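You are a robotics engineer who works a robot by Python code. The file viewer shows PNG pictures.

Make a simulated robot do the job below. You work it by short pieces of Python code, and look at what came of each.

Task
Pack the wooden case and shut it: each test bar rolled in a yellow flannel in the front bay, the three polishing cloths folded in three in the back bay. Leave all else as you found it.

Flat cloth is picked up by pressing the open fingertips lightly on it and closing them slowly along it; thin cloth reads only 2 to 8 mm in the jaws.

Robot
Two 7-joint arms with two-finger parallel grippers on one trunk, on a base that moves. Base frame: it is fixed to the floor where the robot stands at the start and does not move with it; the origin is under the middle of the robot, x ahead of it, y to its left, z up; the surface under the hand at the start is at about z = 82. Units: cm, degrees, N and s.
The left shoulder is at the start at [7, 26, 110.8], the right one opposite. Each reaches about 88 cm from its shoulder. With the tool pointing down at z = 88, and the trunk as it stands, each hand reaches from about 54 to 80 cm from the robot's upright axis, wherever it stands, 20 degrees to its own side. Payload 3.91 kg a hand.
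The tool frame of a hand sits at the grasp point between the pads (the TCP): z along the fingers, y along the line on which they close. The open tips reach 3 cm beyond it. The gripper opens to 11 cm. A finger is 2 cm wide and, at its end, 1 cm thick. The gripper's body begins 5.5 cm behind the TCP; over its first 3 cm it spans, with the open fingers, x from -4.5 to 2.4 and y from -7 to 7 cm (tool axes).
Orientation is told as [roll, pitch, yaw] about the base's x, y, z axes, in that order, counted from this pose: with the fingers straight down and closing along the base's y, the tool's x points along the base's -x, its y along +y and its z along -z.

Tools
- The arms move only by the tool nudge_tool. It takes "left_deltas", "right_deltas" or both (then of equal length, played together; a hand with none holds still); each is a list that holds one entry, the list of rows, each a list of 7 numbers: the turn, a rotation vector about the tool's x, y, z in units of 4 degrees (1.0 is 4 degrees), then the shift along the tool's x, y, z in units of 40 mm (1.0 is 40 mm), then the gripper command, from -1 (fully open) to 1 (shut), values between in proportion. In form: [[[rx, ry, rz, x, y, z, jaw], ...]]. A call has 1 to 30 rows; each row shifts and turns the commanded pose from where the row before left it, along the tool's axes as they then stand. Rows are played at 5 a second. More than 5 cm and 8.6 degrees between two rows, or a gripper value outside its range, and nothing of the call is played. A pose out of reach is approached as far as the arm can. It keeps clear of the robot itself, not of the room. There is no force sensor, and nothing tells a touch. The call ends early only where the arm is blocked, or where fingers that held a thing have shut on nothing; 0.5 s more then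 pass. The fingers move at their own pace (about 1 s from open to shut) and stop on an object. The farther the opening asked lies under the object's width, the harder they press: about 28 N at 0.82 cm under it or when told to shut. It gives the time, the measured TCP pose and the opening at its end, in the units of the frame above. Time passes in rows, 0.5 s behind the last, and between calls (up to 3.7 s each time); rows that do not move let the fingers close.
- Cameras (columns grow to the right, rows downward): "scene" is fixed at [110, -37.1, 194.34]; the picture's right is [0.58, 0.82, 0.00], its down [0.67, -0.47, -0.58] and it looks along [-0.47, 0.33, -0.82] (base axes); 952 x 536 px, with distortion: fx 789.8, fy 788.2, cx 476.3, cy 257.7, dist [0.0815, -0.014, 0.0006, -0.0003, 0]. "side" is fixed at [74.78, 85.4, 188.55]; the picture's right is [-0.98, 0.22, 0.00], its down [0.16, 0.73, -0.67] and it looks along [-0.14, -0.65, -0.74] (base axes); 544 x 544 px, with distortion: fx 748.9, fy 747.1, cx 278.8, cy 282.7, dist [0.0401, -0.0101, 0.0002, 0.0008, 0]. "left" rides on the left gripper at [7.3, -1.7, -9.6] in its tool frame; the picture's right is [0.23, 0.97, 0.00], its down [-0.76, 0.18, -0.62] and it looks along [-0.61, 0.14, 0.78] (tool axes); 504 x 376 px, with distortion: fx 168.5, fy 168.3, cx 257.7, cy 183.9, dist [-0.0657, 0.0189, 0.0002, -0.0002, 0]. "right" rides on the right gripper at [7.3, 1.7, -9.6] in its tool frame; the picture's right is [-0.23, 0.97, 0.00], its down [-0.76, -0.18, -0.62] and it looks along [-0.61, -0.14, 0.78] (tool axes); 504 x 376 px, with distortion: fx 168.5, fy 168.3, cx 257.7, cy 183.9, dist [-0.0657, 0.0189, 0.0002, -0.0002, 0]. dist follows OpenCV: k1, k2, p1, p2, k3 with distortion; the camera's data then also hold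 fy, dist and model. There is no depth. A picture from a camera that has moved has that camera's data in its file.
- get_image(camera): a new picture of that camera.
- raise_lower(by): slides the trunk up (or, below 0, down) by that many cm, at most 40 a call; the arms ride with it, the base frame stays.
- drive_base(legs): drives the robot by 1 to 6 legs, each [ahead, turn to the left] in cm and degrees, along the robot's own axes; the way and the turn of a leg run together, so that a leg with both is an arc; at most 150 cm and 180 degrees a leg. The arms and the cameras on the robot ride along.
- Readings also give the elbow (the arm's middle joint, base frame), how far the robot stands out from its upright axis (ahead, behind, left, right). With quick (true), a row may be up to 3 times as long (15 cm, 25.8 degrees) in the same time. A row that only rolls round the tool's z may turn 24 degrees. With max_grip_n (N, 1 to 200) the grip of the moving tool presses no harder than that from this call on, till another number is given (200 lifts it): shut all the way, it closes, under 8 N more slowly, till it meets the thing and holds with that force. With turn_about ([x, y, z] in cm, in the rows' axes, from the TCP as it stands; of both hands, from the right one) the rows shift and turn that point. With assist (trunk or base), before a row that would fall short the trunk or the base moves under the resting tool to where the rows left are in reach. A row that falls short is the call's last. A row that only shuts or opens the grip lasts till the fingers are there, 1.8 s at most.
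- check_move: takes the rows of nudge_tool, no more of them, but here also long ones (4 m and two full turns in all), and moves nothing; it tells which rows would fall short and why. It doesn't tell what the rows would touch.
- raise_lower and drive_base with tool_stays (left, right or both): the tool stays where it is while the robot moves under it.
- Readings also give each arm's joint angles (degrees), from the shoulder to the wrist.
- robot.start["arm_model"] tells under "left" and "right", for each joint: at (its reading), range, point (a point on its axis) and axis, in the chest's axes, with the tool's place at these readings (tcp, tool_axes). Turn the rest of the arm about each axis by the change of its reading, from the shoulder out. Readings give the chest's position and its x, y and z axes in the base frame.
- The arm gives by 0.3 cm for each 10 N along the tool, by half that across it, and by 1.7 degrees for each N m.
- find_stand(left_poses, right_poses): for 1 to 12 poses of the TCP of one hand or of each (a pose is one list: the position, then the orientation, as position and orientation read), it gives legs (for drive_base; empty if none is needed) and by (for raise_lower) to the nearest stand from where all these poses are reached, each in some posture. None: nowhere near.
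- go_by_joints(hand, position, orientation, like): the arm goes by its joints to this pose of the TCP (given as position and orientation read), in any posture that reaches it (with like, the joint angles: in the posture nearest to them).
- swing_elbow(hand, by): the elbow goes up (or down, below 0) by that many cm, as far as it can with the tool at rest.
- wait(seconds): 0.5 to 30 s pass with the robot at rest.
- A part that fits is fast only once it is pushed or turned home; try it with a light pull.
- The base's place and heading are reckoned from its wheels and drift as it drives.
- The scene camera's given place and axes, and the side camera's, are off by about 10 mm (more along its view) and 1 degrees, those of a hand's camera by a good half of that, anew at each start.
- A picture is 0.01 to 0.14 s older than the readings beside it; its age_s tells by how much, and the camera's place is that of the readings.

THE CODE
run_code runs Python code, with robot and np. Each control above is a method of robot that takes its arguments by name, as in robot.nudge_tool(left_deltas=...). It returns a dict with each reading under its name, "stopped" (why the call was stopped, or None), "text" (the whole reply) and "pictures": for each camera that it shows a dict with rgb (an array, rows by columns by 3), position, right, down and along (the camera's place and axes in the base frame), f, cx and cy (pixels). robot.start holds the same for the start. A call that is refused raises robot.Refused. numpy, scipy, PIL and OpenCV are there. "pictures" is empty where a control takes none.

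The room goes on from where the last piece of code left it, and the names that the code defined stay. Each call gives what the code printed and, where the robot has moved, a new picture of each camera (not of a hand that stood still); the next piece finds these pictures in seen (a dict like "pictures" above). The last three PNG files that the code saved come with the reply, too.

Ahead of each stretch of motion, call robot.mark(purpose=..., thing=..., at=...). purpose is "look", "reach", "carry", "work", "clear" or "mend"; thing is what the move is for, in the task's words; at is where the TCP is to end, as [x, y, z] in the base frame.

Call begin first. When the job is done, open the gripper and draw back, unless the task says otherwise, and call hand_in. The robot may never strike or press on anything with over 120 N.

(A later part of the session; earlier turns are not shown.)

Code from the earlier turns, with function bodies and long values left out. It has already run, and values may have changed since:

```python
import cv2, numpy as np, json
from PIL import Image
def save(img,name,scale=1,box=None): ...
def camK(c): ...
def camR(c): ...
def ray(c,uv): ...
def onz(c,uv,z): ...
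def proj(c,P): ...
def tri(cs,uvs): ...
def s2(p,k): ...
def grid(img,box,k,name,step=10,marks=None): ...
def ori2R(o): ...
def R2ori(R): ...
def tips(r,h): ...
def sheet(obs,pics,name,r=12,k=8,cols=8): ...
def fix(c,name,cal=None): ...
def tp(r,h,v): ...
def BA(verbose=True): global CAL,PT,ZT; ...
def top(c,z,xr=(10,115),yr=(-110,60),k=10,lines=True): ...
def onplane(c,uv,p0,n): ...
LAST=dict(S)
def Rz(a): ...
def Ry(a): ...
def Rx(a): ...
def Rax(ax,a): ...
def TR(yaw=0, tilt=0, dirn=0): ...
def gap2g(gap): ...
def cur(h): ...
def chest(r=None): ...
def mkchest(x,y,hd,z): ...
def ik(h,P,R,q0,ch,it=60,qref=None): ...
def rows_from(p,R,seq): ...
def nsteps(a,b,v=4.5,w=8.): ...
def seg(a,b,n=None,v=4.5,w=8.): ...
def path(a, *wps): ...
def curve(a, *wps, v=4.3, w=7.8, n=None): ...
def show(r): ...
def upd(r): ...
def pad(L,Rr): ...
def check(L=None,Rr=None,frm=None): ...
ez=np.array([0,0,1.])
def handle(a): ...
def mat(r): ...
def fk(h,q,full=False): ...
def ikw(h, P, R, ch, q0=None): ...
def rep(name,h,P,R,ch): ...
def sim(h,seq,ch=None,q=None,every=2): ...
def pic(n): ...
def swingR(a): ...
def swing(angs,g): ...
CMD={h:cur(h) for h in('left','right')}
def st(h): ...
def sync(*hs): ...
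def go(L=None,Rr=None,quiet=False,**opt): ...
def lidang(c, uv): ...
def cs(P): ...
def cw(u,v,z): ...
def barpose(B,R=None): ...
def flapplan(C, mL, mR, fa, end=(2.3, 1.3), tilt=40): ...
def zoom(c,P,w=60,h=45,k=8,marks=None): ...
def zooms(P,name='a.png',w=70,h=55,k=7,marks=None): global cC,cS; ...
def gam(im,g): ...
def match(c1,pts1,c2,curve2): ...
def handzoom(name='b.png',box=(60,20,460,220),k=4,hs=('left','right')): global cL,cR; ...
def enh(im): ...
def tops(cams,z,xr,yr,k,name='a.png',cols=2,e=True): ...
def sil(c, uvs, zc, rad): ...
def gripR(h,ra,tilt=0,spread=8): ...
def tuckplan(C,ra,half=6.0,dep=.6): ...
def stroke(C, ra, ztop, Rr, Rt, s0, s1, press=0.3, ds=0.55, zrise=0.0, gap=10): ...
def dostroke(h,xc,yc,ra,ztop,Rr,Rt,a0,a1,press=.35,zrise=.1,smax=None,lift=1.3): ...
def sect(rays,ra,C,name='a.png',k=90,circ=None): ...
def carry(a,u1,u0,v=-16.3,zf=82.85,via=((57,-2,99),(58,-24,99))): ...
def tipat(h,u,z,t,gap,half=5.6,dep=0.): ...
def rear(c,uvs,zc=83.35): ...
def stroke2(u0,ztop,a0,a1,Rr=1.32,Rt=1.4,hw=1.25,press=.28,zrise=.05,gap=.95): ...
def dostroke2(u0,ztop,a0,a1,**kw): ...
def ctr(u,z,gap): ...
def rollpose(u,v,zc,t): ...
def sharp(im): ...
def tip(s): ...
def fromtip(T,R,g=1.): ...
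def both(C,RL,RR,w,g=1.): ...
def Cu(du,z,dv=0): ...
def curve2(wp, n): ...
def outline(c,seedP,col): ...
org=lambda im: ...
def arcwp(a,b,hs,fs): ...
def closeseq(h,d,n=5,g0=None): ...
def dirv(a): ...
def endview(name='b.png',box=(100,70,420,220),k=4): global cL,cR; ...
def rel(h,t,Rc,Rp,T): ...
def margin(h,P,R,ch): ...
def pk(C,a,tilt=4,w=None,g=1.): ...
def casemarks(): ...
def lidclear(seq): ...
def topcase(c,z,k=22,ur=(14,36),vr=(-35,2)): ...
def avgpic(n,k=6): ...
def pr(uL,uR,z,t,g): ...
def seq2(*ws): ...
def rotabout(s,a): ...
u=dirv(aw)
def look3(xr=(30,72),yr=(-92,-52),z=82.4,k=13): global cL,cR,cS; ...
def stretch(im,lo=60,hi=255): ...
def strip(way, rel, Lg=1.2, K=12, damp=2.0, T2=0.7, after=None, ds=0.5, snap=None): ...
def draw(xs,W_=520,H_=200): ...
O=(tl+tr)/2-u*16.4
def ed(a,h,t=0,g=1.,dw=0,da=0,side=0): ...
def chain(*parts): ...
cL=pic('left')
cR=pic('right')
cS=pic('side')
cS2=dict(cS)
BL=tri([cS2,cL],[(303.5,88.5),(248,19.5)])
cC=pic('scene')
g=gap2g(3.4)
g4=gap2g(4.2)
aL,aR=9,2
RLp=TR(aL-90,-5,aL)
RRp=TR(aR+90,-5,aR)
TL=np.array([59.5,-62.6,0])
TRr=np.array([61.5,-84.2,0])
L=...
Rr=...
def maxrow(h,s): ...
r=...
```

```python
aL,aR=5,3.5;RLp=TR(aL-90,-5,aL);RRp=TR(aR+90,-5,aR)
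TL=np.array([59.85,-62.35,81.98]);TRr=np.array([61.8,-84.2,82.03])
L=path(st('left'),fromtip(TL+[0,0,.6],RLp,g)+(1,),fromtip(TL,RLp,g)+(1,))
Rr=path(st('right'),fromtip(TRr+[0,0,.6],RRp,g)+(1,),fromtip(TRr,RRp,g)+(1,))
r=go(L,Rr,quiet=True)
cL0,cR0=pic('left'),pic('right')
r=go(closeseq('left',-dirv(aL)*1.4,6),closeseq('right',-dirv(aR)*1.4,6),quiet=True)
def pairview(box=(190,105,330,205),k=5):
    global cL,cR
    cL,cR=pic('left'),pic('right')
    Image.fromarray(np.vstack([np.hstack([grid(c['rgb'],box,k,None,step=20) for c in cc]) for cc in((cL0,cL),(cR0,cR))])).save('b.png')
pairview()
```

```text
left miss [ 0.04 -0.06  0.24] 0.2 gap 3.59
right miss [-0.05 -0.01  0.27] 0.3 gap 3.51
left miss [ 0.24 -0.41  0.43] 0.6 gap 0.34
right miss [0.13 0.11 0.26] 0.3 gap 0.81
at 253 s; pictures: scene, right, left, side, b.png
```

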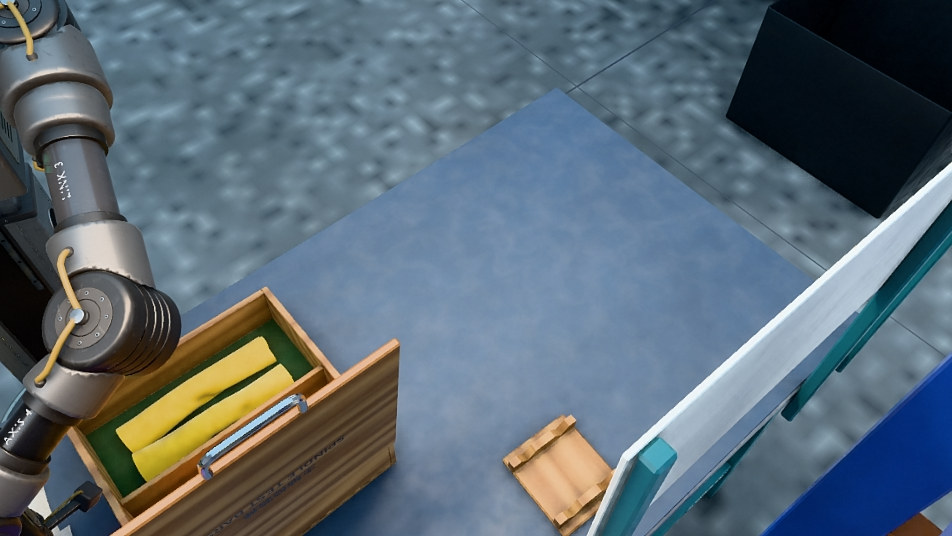

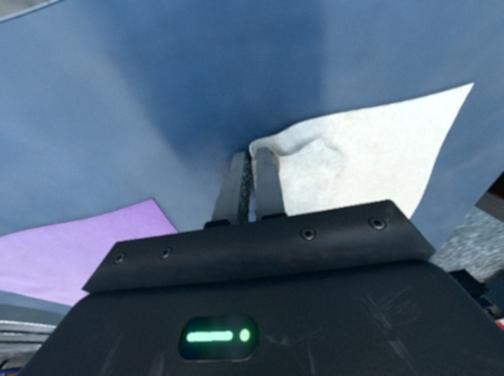

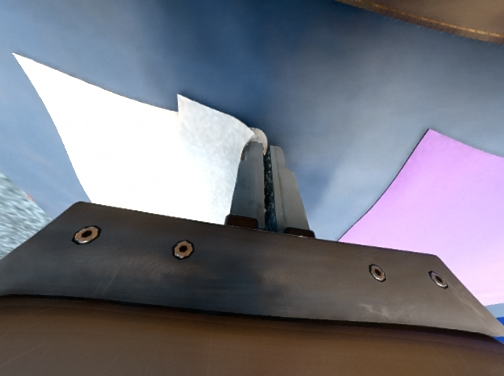

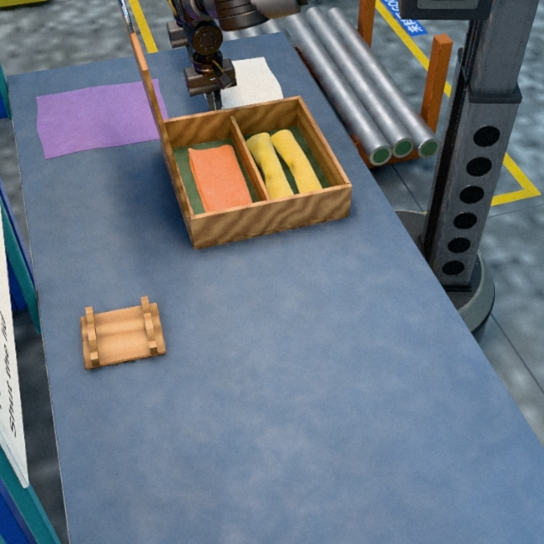

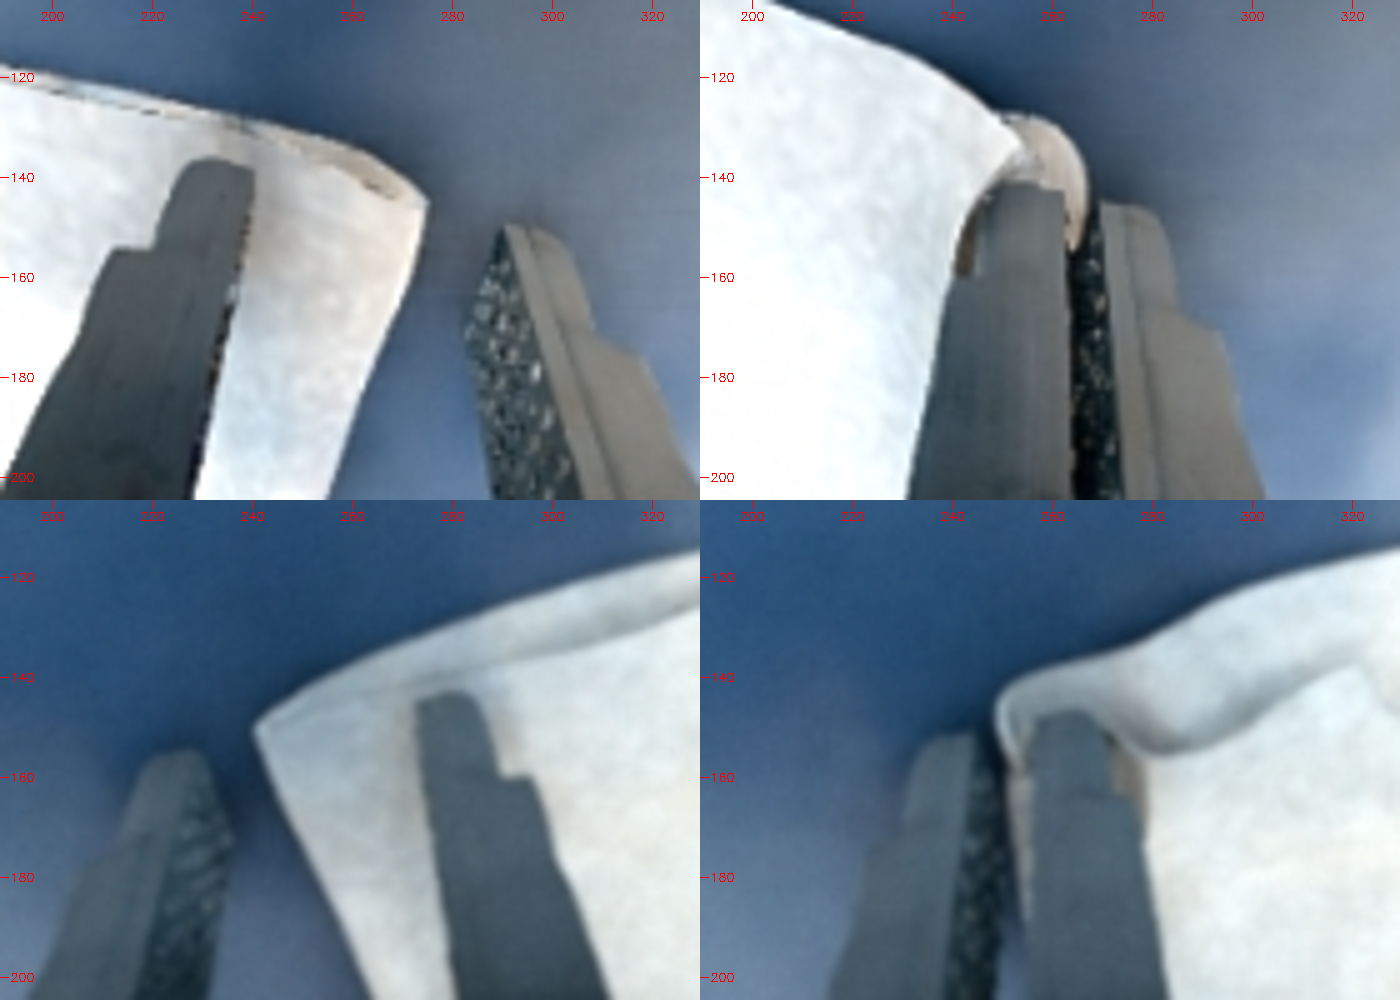

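```python
cL=avgpic('left');cR=avgpic('right');cS=avgpic('side')
Image.fromarray(np.vstack([grid(stretch(cL['rgb'],120),(130,75,330,215),6,None,step=20),grid(stretch(cR['rgb'],110,240),(200,85,400,225),6,None,step=20)])).save('b.png')
tops([cS,cL,cR],82.5,(38,68),(-90,-56),15,'a.png',cols=3,e=True)
show(LAST)
```

```text
left [58.96, -62.86, 85.4] [-4.6, -0.4, -85.0] gap 0.34 q [77.6, 6.2, -109.9, 71.4, -66.2, -0.4, 84.0] elb [55.0, -42.1, 121.7]
right [60.79, -84.16, 85.28] [4.9, -0.3, 93.4] gap 0.81 q [77.4, 2.6, -111.8, 48.8, -68.9, 7.6, 33.1] elb [43.4, -92.8, 121.5]
t 253.1 base [6.12, -58.91, -12.8] chest [6.14, -58.95, 130.83] stopped None
at 253 s; pictures: b.png, a.png
```

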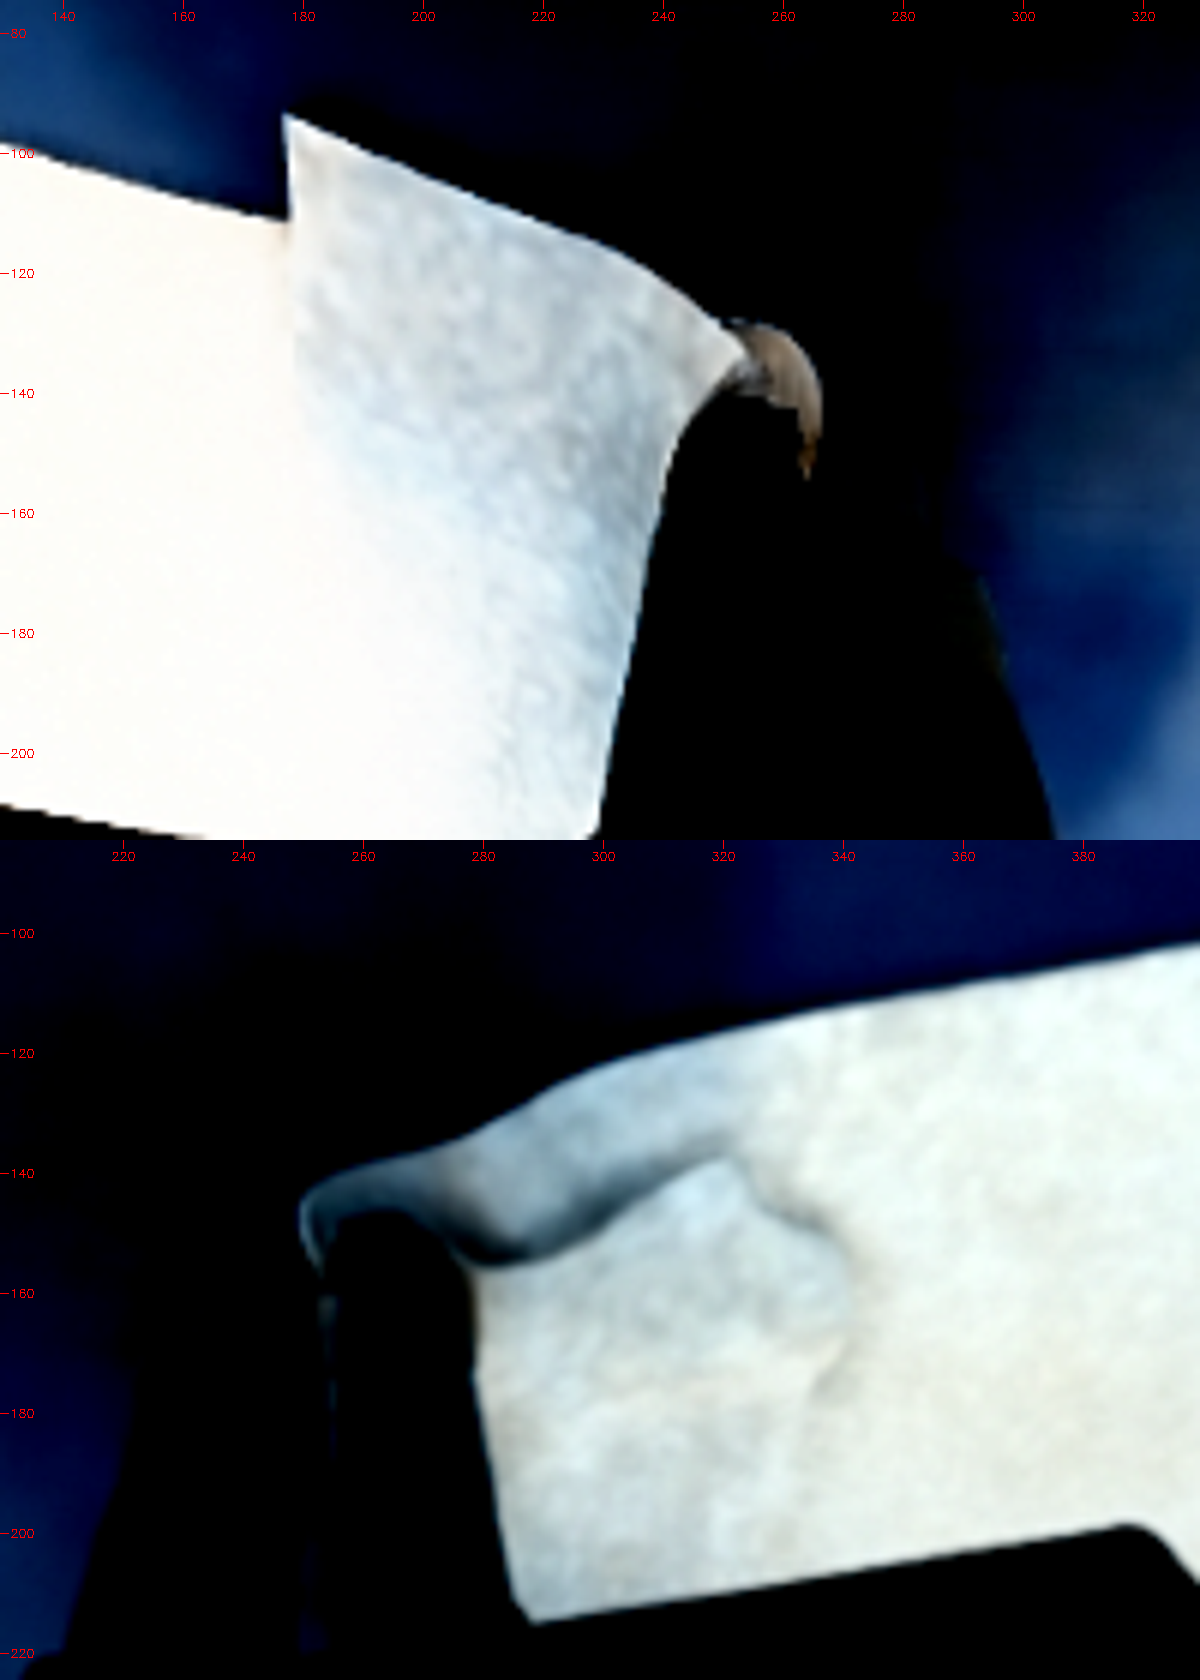

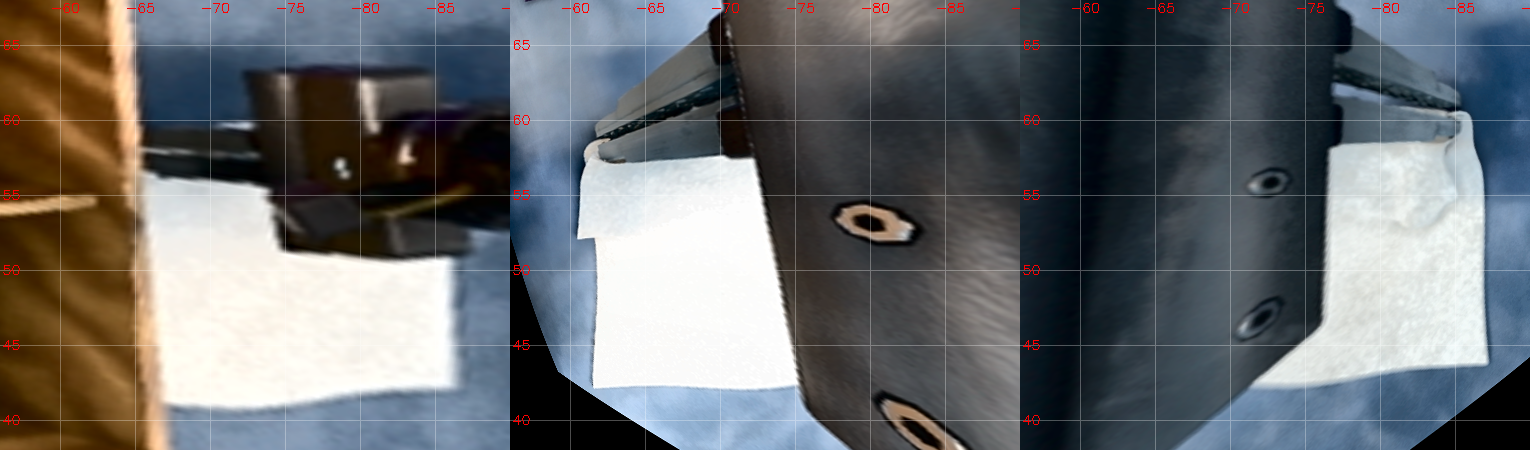

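```python
tl,tr=tip(st('left')),tip(st('right'))
eL=np.array([43.45,-63.1,0]);eR=np.array([44.9,-85.0,0]);fs=[.04,.22,.48,.76,.93,1];hs=[2.2,4.8,6.2,5.0,2.7,1.2]
wl=arcwp(tl,eL,hs,fs);wr=arcwp(tr,eR,hs,fs)
wp=[(fromtip(a,TR(aL-1.5*f-90,-5+15*f,3.5)),fromtip(b,TR(93.5,-5+17*f,3.5))) for a,b,f in zip(wl,wr,fs)]
L,Rr=curve2(wp,11)
sim('left',L,every=5);sim('right',Rr,every=5)
r=check(L,Rr)
if 'every row' in r['text']:
    robot.mark(purpose='work',thing='white polishing cloth',at=[float(x) for x in Rr[-1][0]])
    r=go(L,Rr,quiet=True);look3(xr=(36,62),yr=(-90,-56),z=82.6,k=15)
    Image.fromarray(np.vstack([grid(stretch(cL['rgb'],60),(200,85,400,215),6,None,step=20),grid(stretch(cR['rgb'],50,240),(130,85,330,215),6,None,step=20)])).save('b.png')
```

```text
1 [ 58.25 -62.47  86.8 ] err 0.0 m 19 [  80    7 -112   76  -65    1   88] [ 55. -42. 123.]
6 [ 50.49 -62.81  91.16] err 0.0 m 20 [  89    5 -117  103  -64  -10  114] [ 56. -43. 129.]
11 [ 42.93 -63.13  86.15] err 0.0 m 15 [  81   -5 -123  109  -69  -26  131] [ 53. -49. 124.]
1 [ 60.18 -84.29  86.81] err 0.0 m 16 [  80    5 -114   56  -68    8   38] [ 43. -94. 123.]
6 [ 52.12 -84.67  91.16] err 0.0 m 21 [  88   19 -115   98  -63   -9   62] [  41. -103.  128.]
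11 [ 44.28 -85.04  86.13] err 0.0 m 23 [  77   26 -115  114  -61  -34   66] [  37. -107.  122.]
every row is in reach
left miss [ 0.08 -0.13  0.08] 0.1 gap 0.21
right miss [-0.06  0.01  0.06] 0.2 gap 0.26
at 256 s; pictures: scene, right, left, side, a.png, b.png
```

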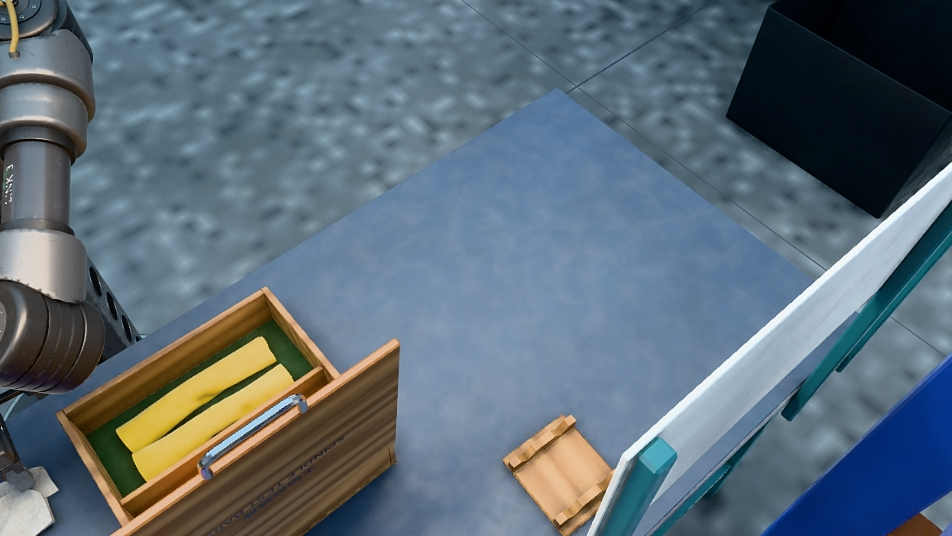

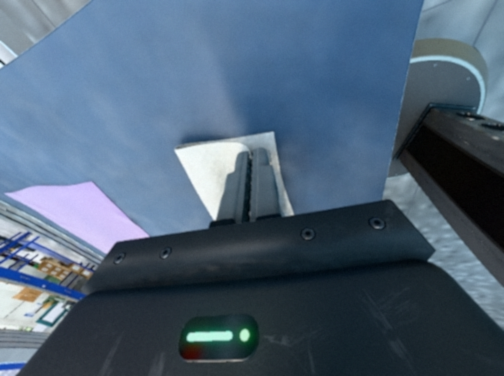

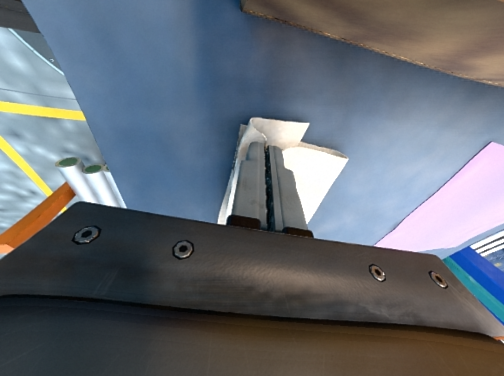

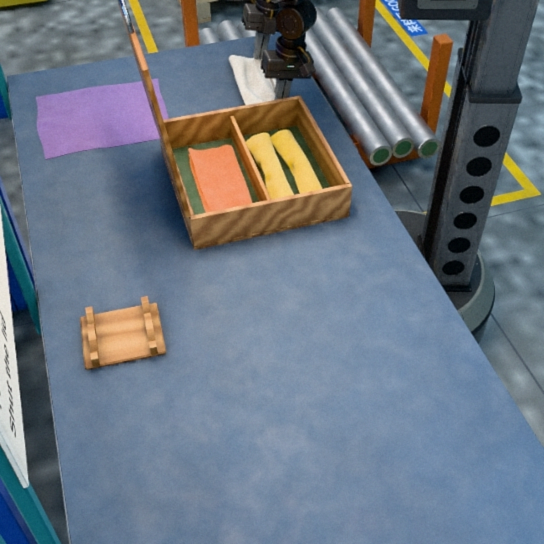

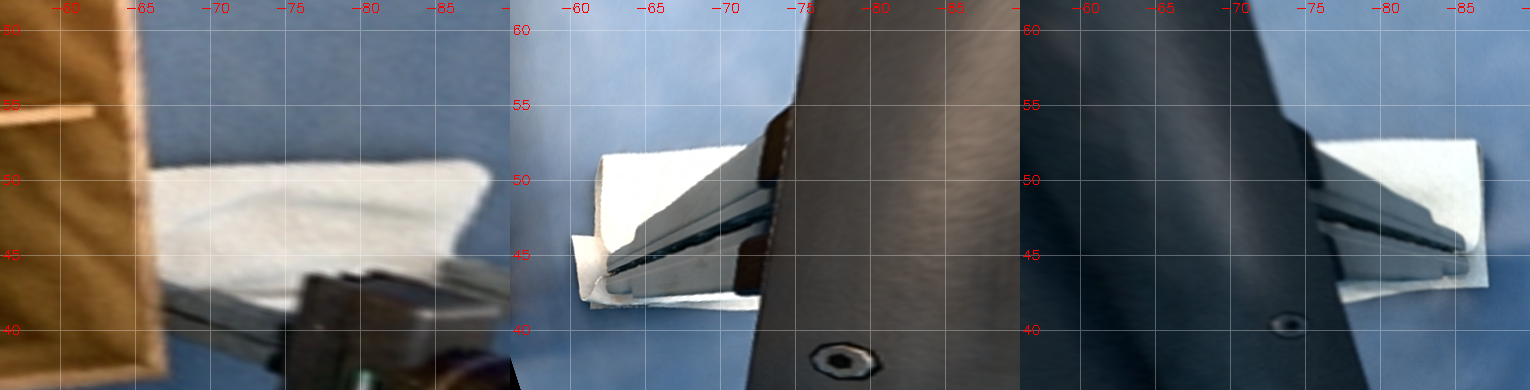

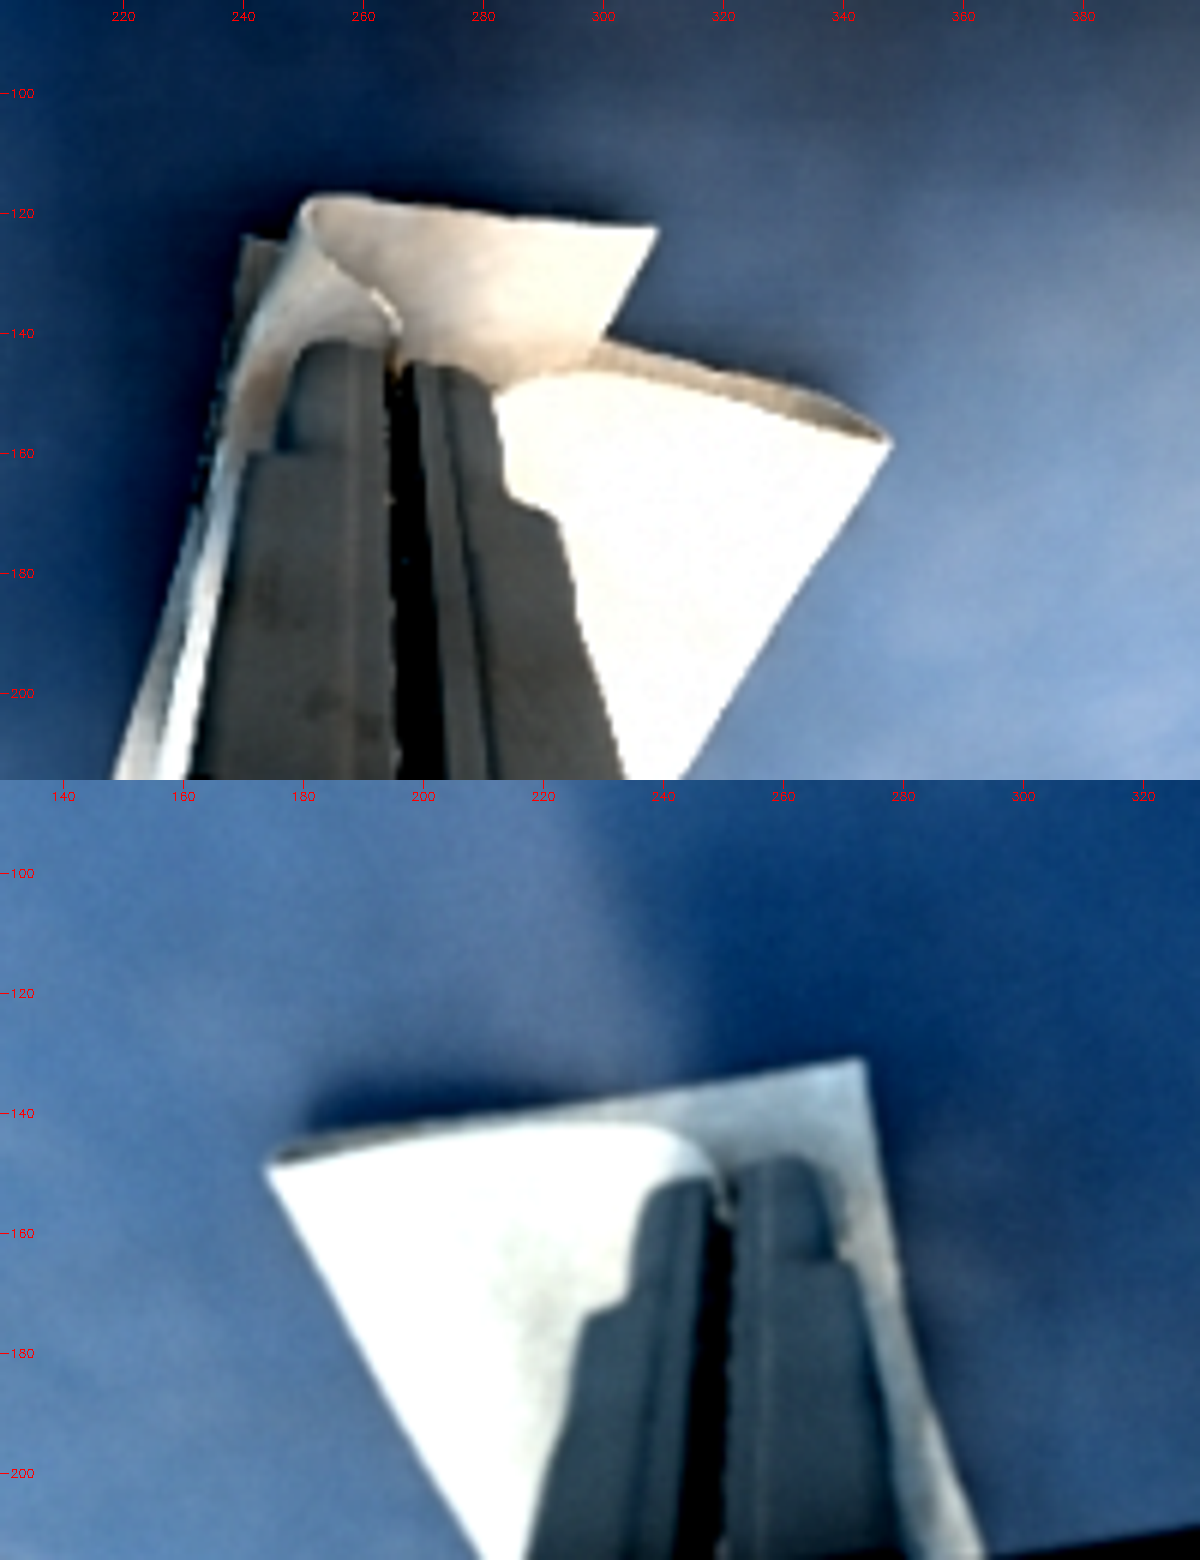

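```python
def hp(xl,xr,h,t,g=1.,hr=None):
    return fromtip([xl,-63.1+(xl-43.45)*.04,82+h],TR(3.5-90,t,3.5),g),fromtip([xr,-85.0+(xr-44.9)*.05,82+(hr or h)],TR(93.5,t,3.5),g)
L,Rr=chain(([hp(45.5,47,5.2,8),hp(50,51.3,8.5,5),hp(53.6,54.6,9.3,5)],6),)
robot.mark(purpose='mend',thing='white polishing cloth',at=[44.3,-85,86.1])
r=go(L,Rr,quiet=True)
def whiteview():
    global cL,cR,cS,cC
    cL=pic('left');cR=pic('right');cS=pic('side');cC=pic('scene')
    Image.fromarray(np.vstack([grid(stretch(cL['rgb'],50),(150,50,390,200),5,None,step=20),grid(stretch(cR['rgb'],40,250),(130,50,370,200),5,None,step=20)])).save('b.png')
    Image.fromarray(np.hstack([grid(cS['rgb'],(200,20,310,120),7,None),grid(cC['rgb'],(0,436,100,536),7,None)])).save('a.png')
whiteview()
```

```text
left miss [ 0.04 -0.11  0.06] 0.1 gap 0.18
right miss [-0.01 -0.02  0.  ] 0.2 gap 0.26
at 258 s; pictures: scene, right, left, side, b.png, a.png
```

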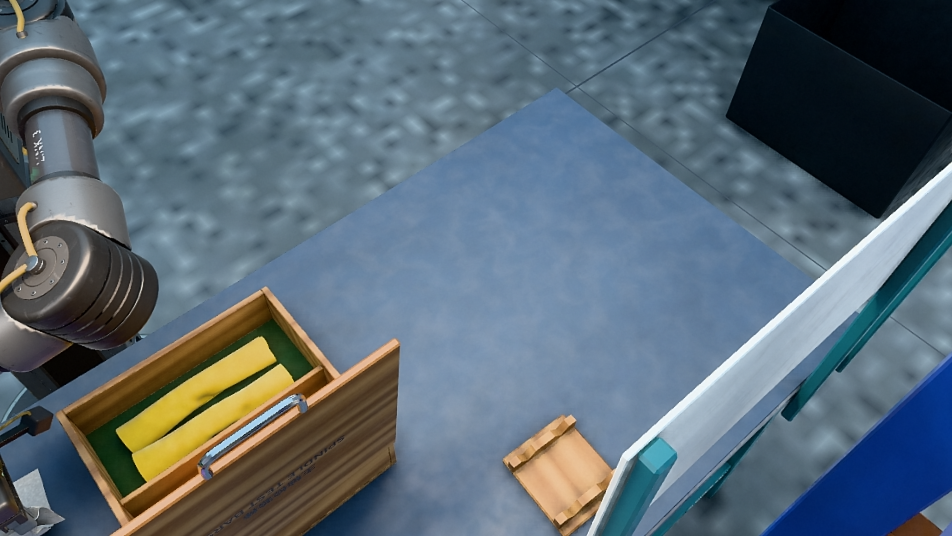

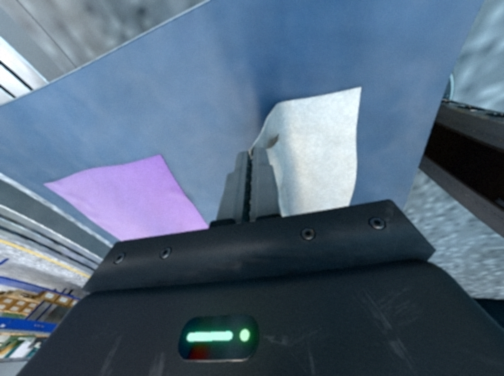

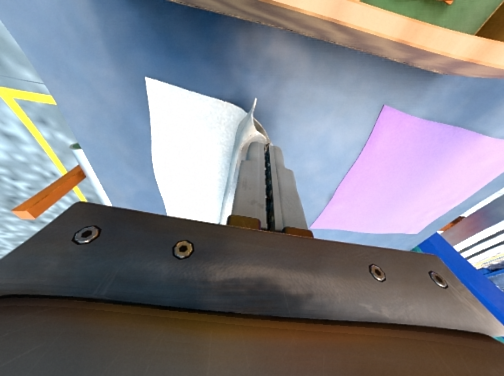

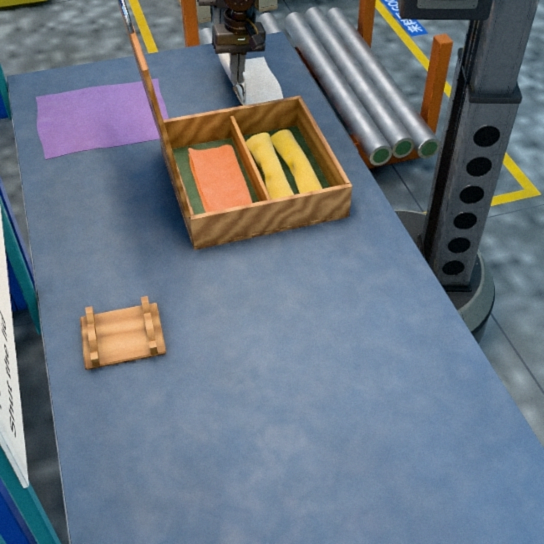

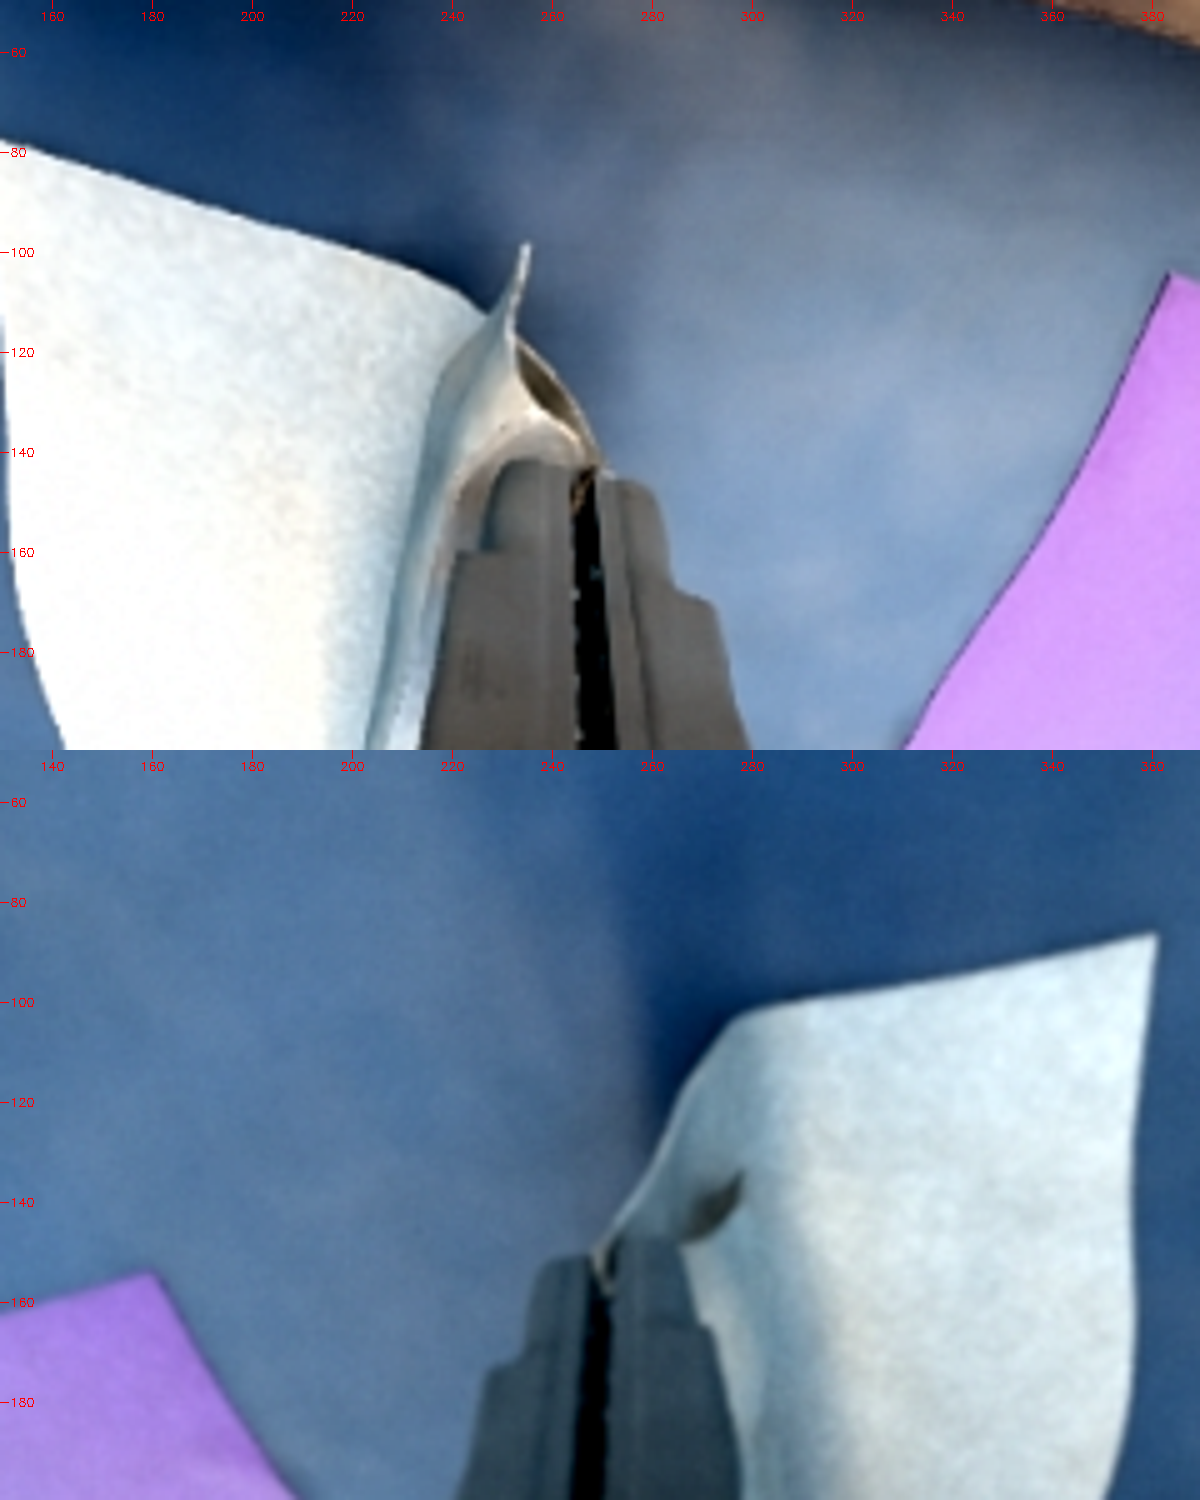

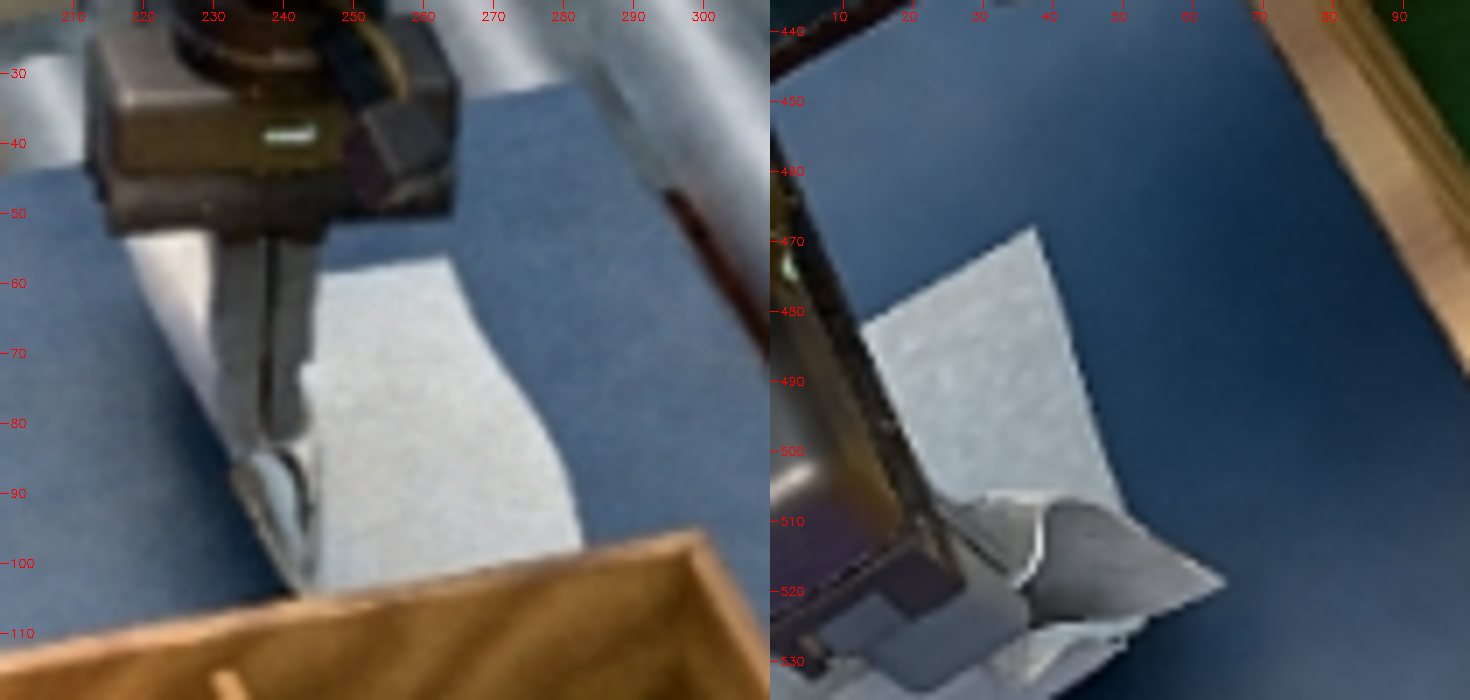

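```python
cL=avgpic('left');cR=avgpic('right');cC=avgpic('scene');cS=avgpic('side')
def told(c,d=(.85,.1,0)): c=dict(c);c['position']=np.array(c['position'])+d;return c
print('F1 corner',tri([told(cC),cL],[(65,519),(254.5,98.5)]))
print('NL',onz(told(cC),[(38,468)],82.15),onz(cL,[(146,77)],82.15),'NR',onz(cR,[(361,86)],82.15),onz(told(cS),[(263.5,56.5)],82.15))
print(tip(cur('left')),tip(cur('right')))
Image.fromarray(np.hstack([grid(stretch(cL['rgb'],70),(205,85,295,225),8,None),grid(stretch(cR['rgb'],80,245),(235,85,325,225),8,None)])).save('b.png')
grid(stretch(cC['rgb'],50,220),(0,486,80,536),14,'a.png')
```

```text
F1 corner (array([ 52.66, -60.29,  85.18]), array([0.08, 0.08]))
NL [[ 41.76 -61.73  82.15]] [[ 41.76 -61.65  82.15]] NR [[ 43.16 -87.05  82.15]] [[ 42.94 -86.64  82.15]]
[ 53.64 -62.81  91.36] [ 54.6  -84.53  91.3 ]
at 258 s; pictures: b.png, a.png
```

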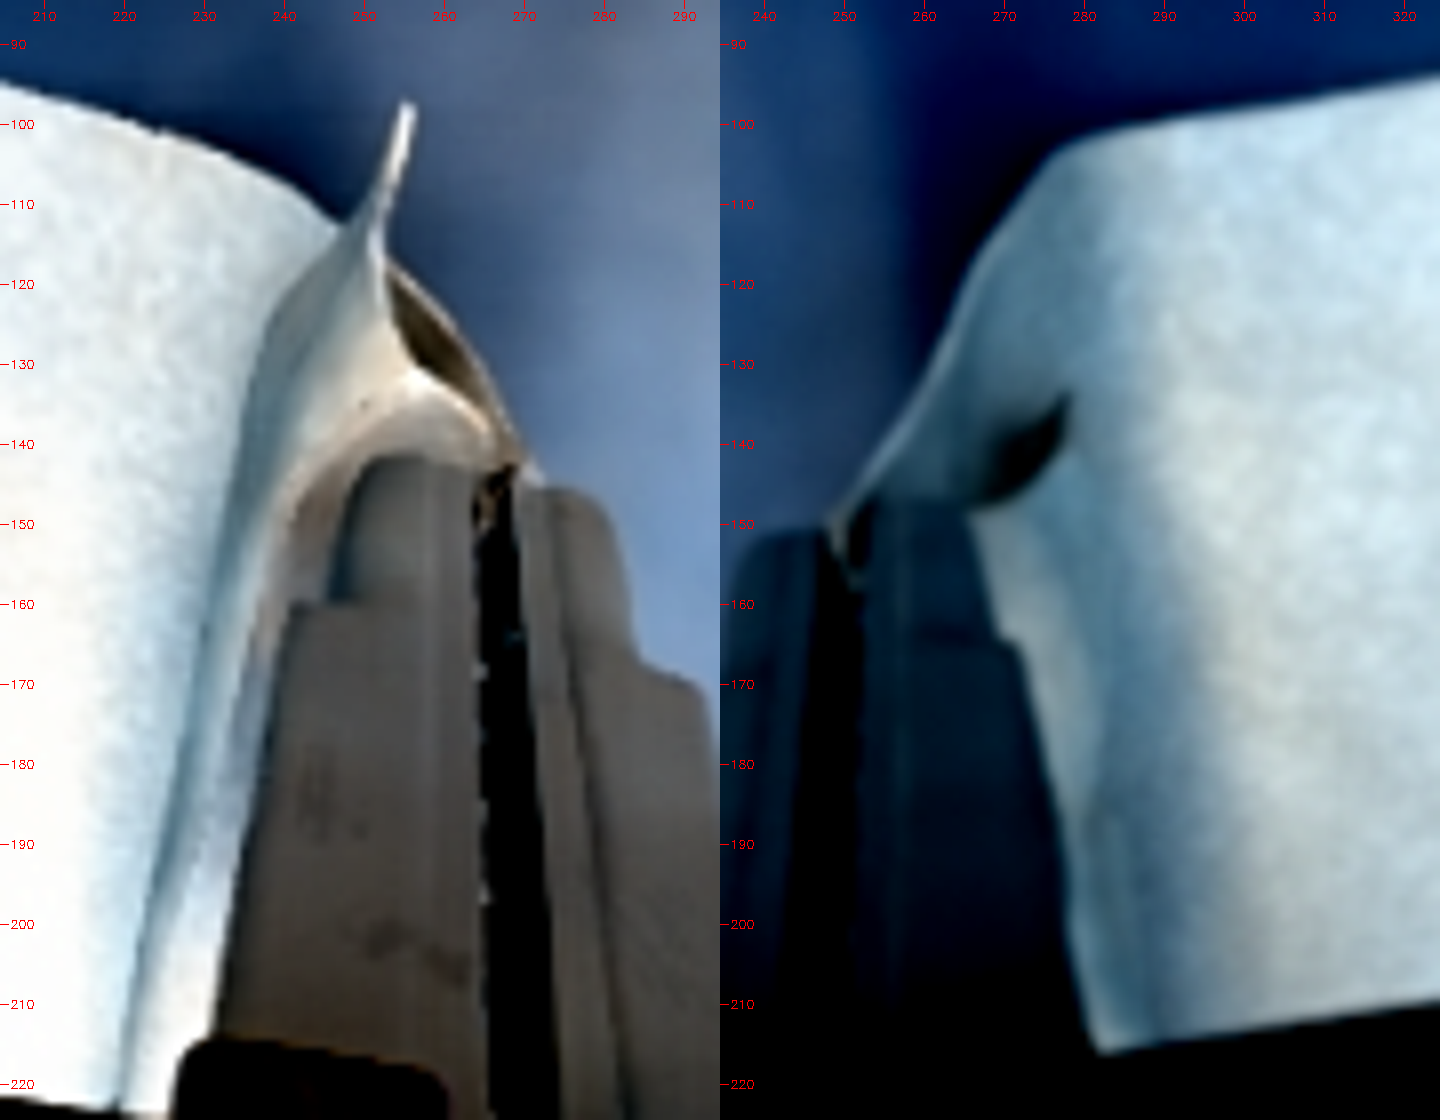

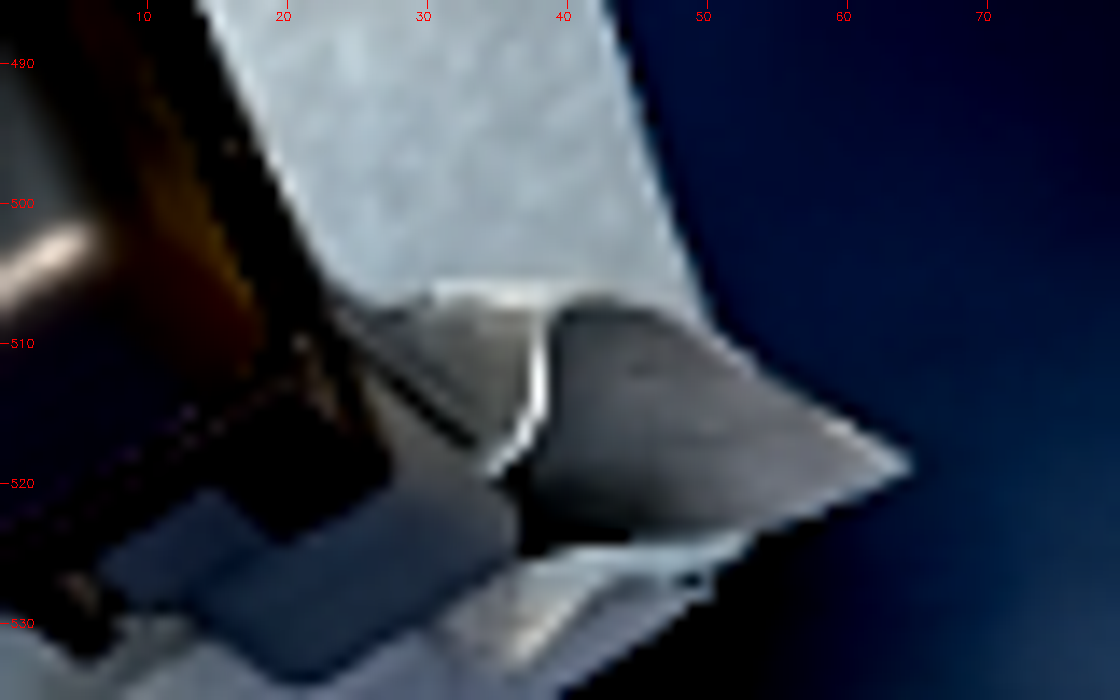

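```python
def sh(p,dy): return tuple((s[0]+[0,dy,0],s[1],s[2]) for s in p)
L,Rr=chain(([sh(hp(53.6,54.6,6.3,8,hr=6.6),-1.2),sh(hp(51,52.2,4.4,12),-1.1),sh(hp(47,48.3,2.4,12),-.5),hp(43.6,44.9,1.25,11)],8),)
r=go(L,Rr,quiet=True);look3(xr=(36,62),yr=(-90,-56),z=82.6,k=15)
cC=pic('scene')
Image.fromarray(np.vstack([grid(stretch(cL['rgb'],60),(200,85,400,215),6,None,step=20),grid(stretch(cR['rgb'],50,240),(130,85,330,215),6,None,step=20)])).save('b.png')
Image.fromarray(np.hstack([grid(stretch(cS['rgb'],100,240),(210,30,320,120),7,None),grid(stretch(cC['rgb'],50,230),(0,446,100,536),7,None)])).save('c.png')
```

```text
left miss [ 0.09 -0.09  0.06] 0.3 gap 0.21
right miss [-0.01 -0.01 -0.  ] 0.2 gap 0.26
at 261 s; pictures: scene, right, left, side, a.png, b.png, c.png
```

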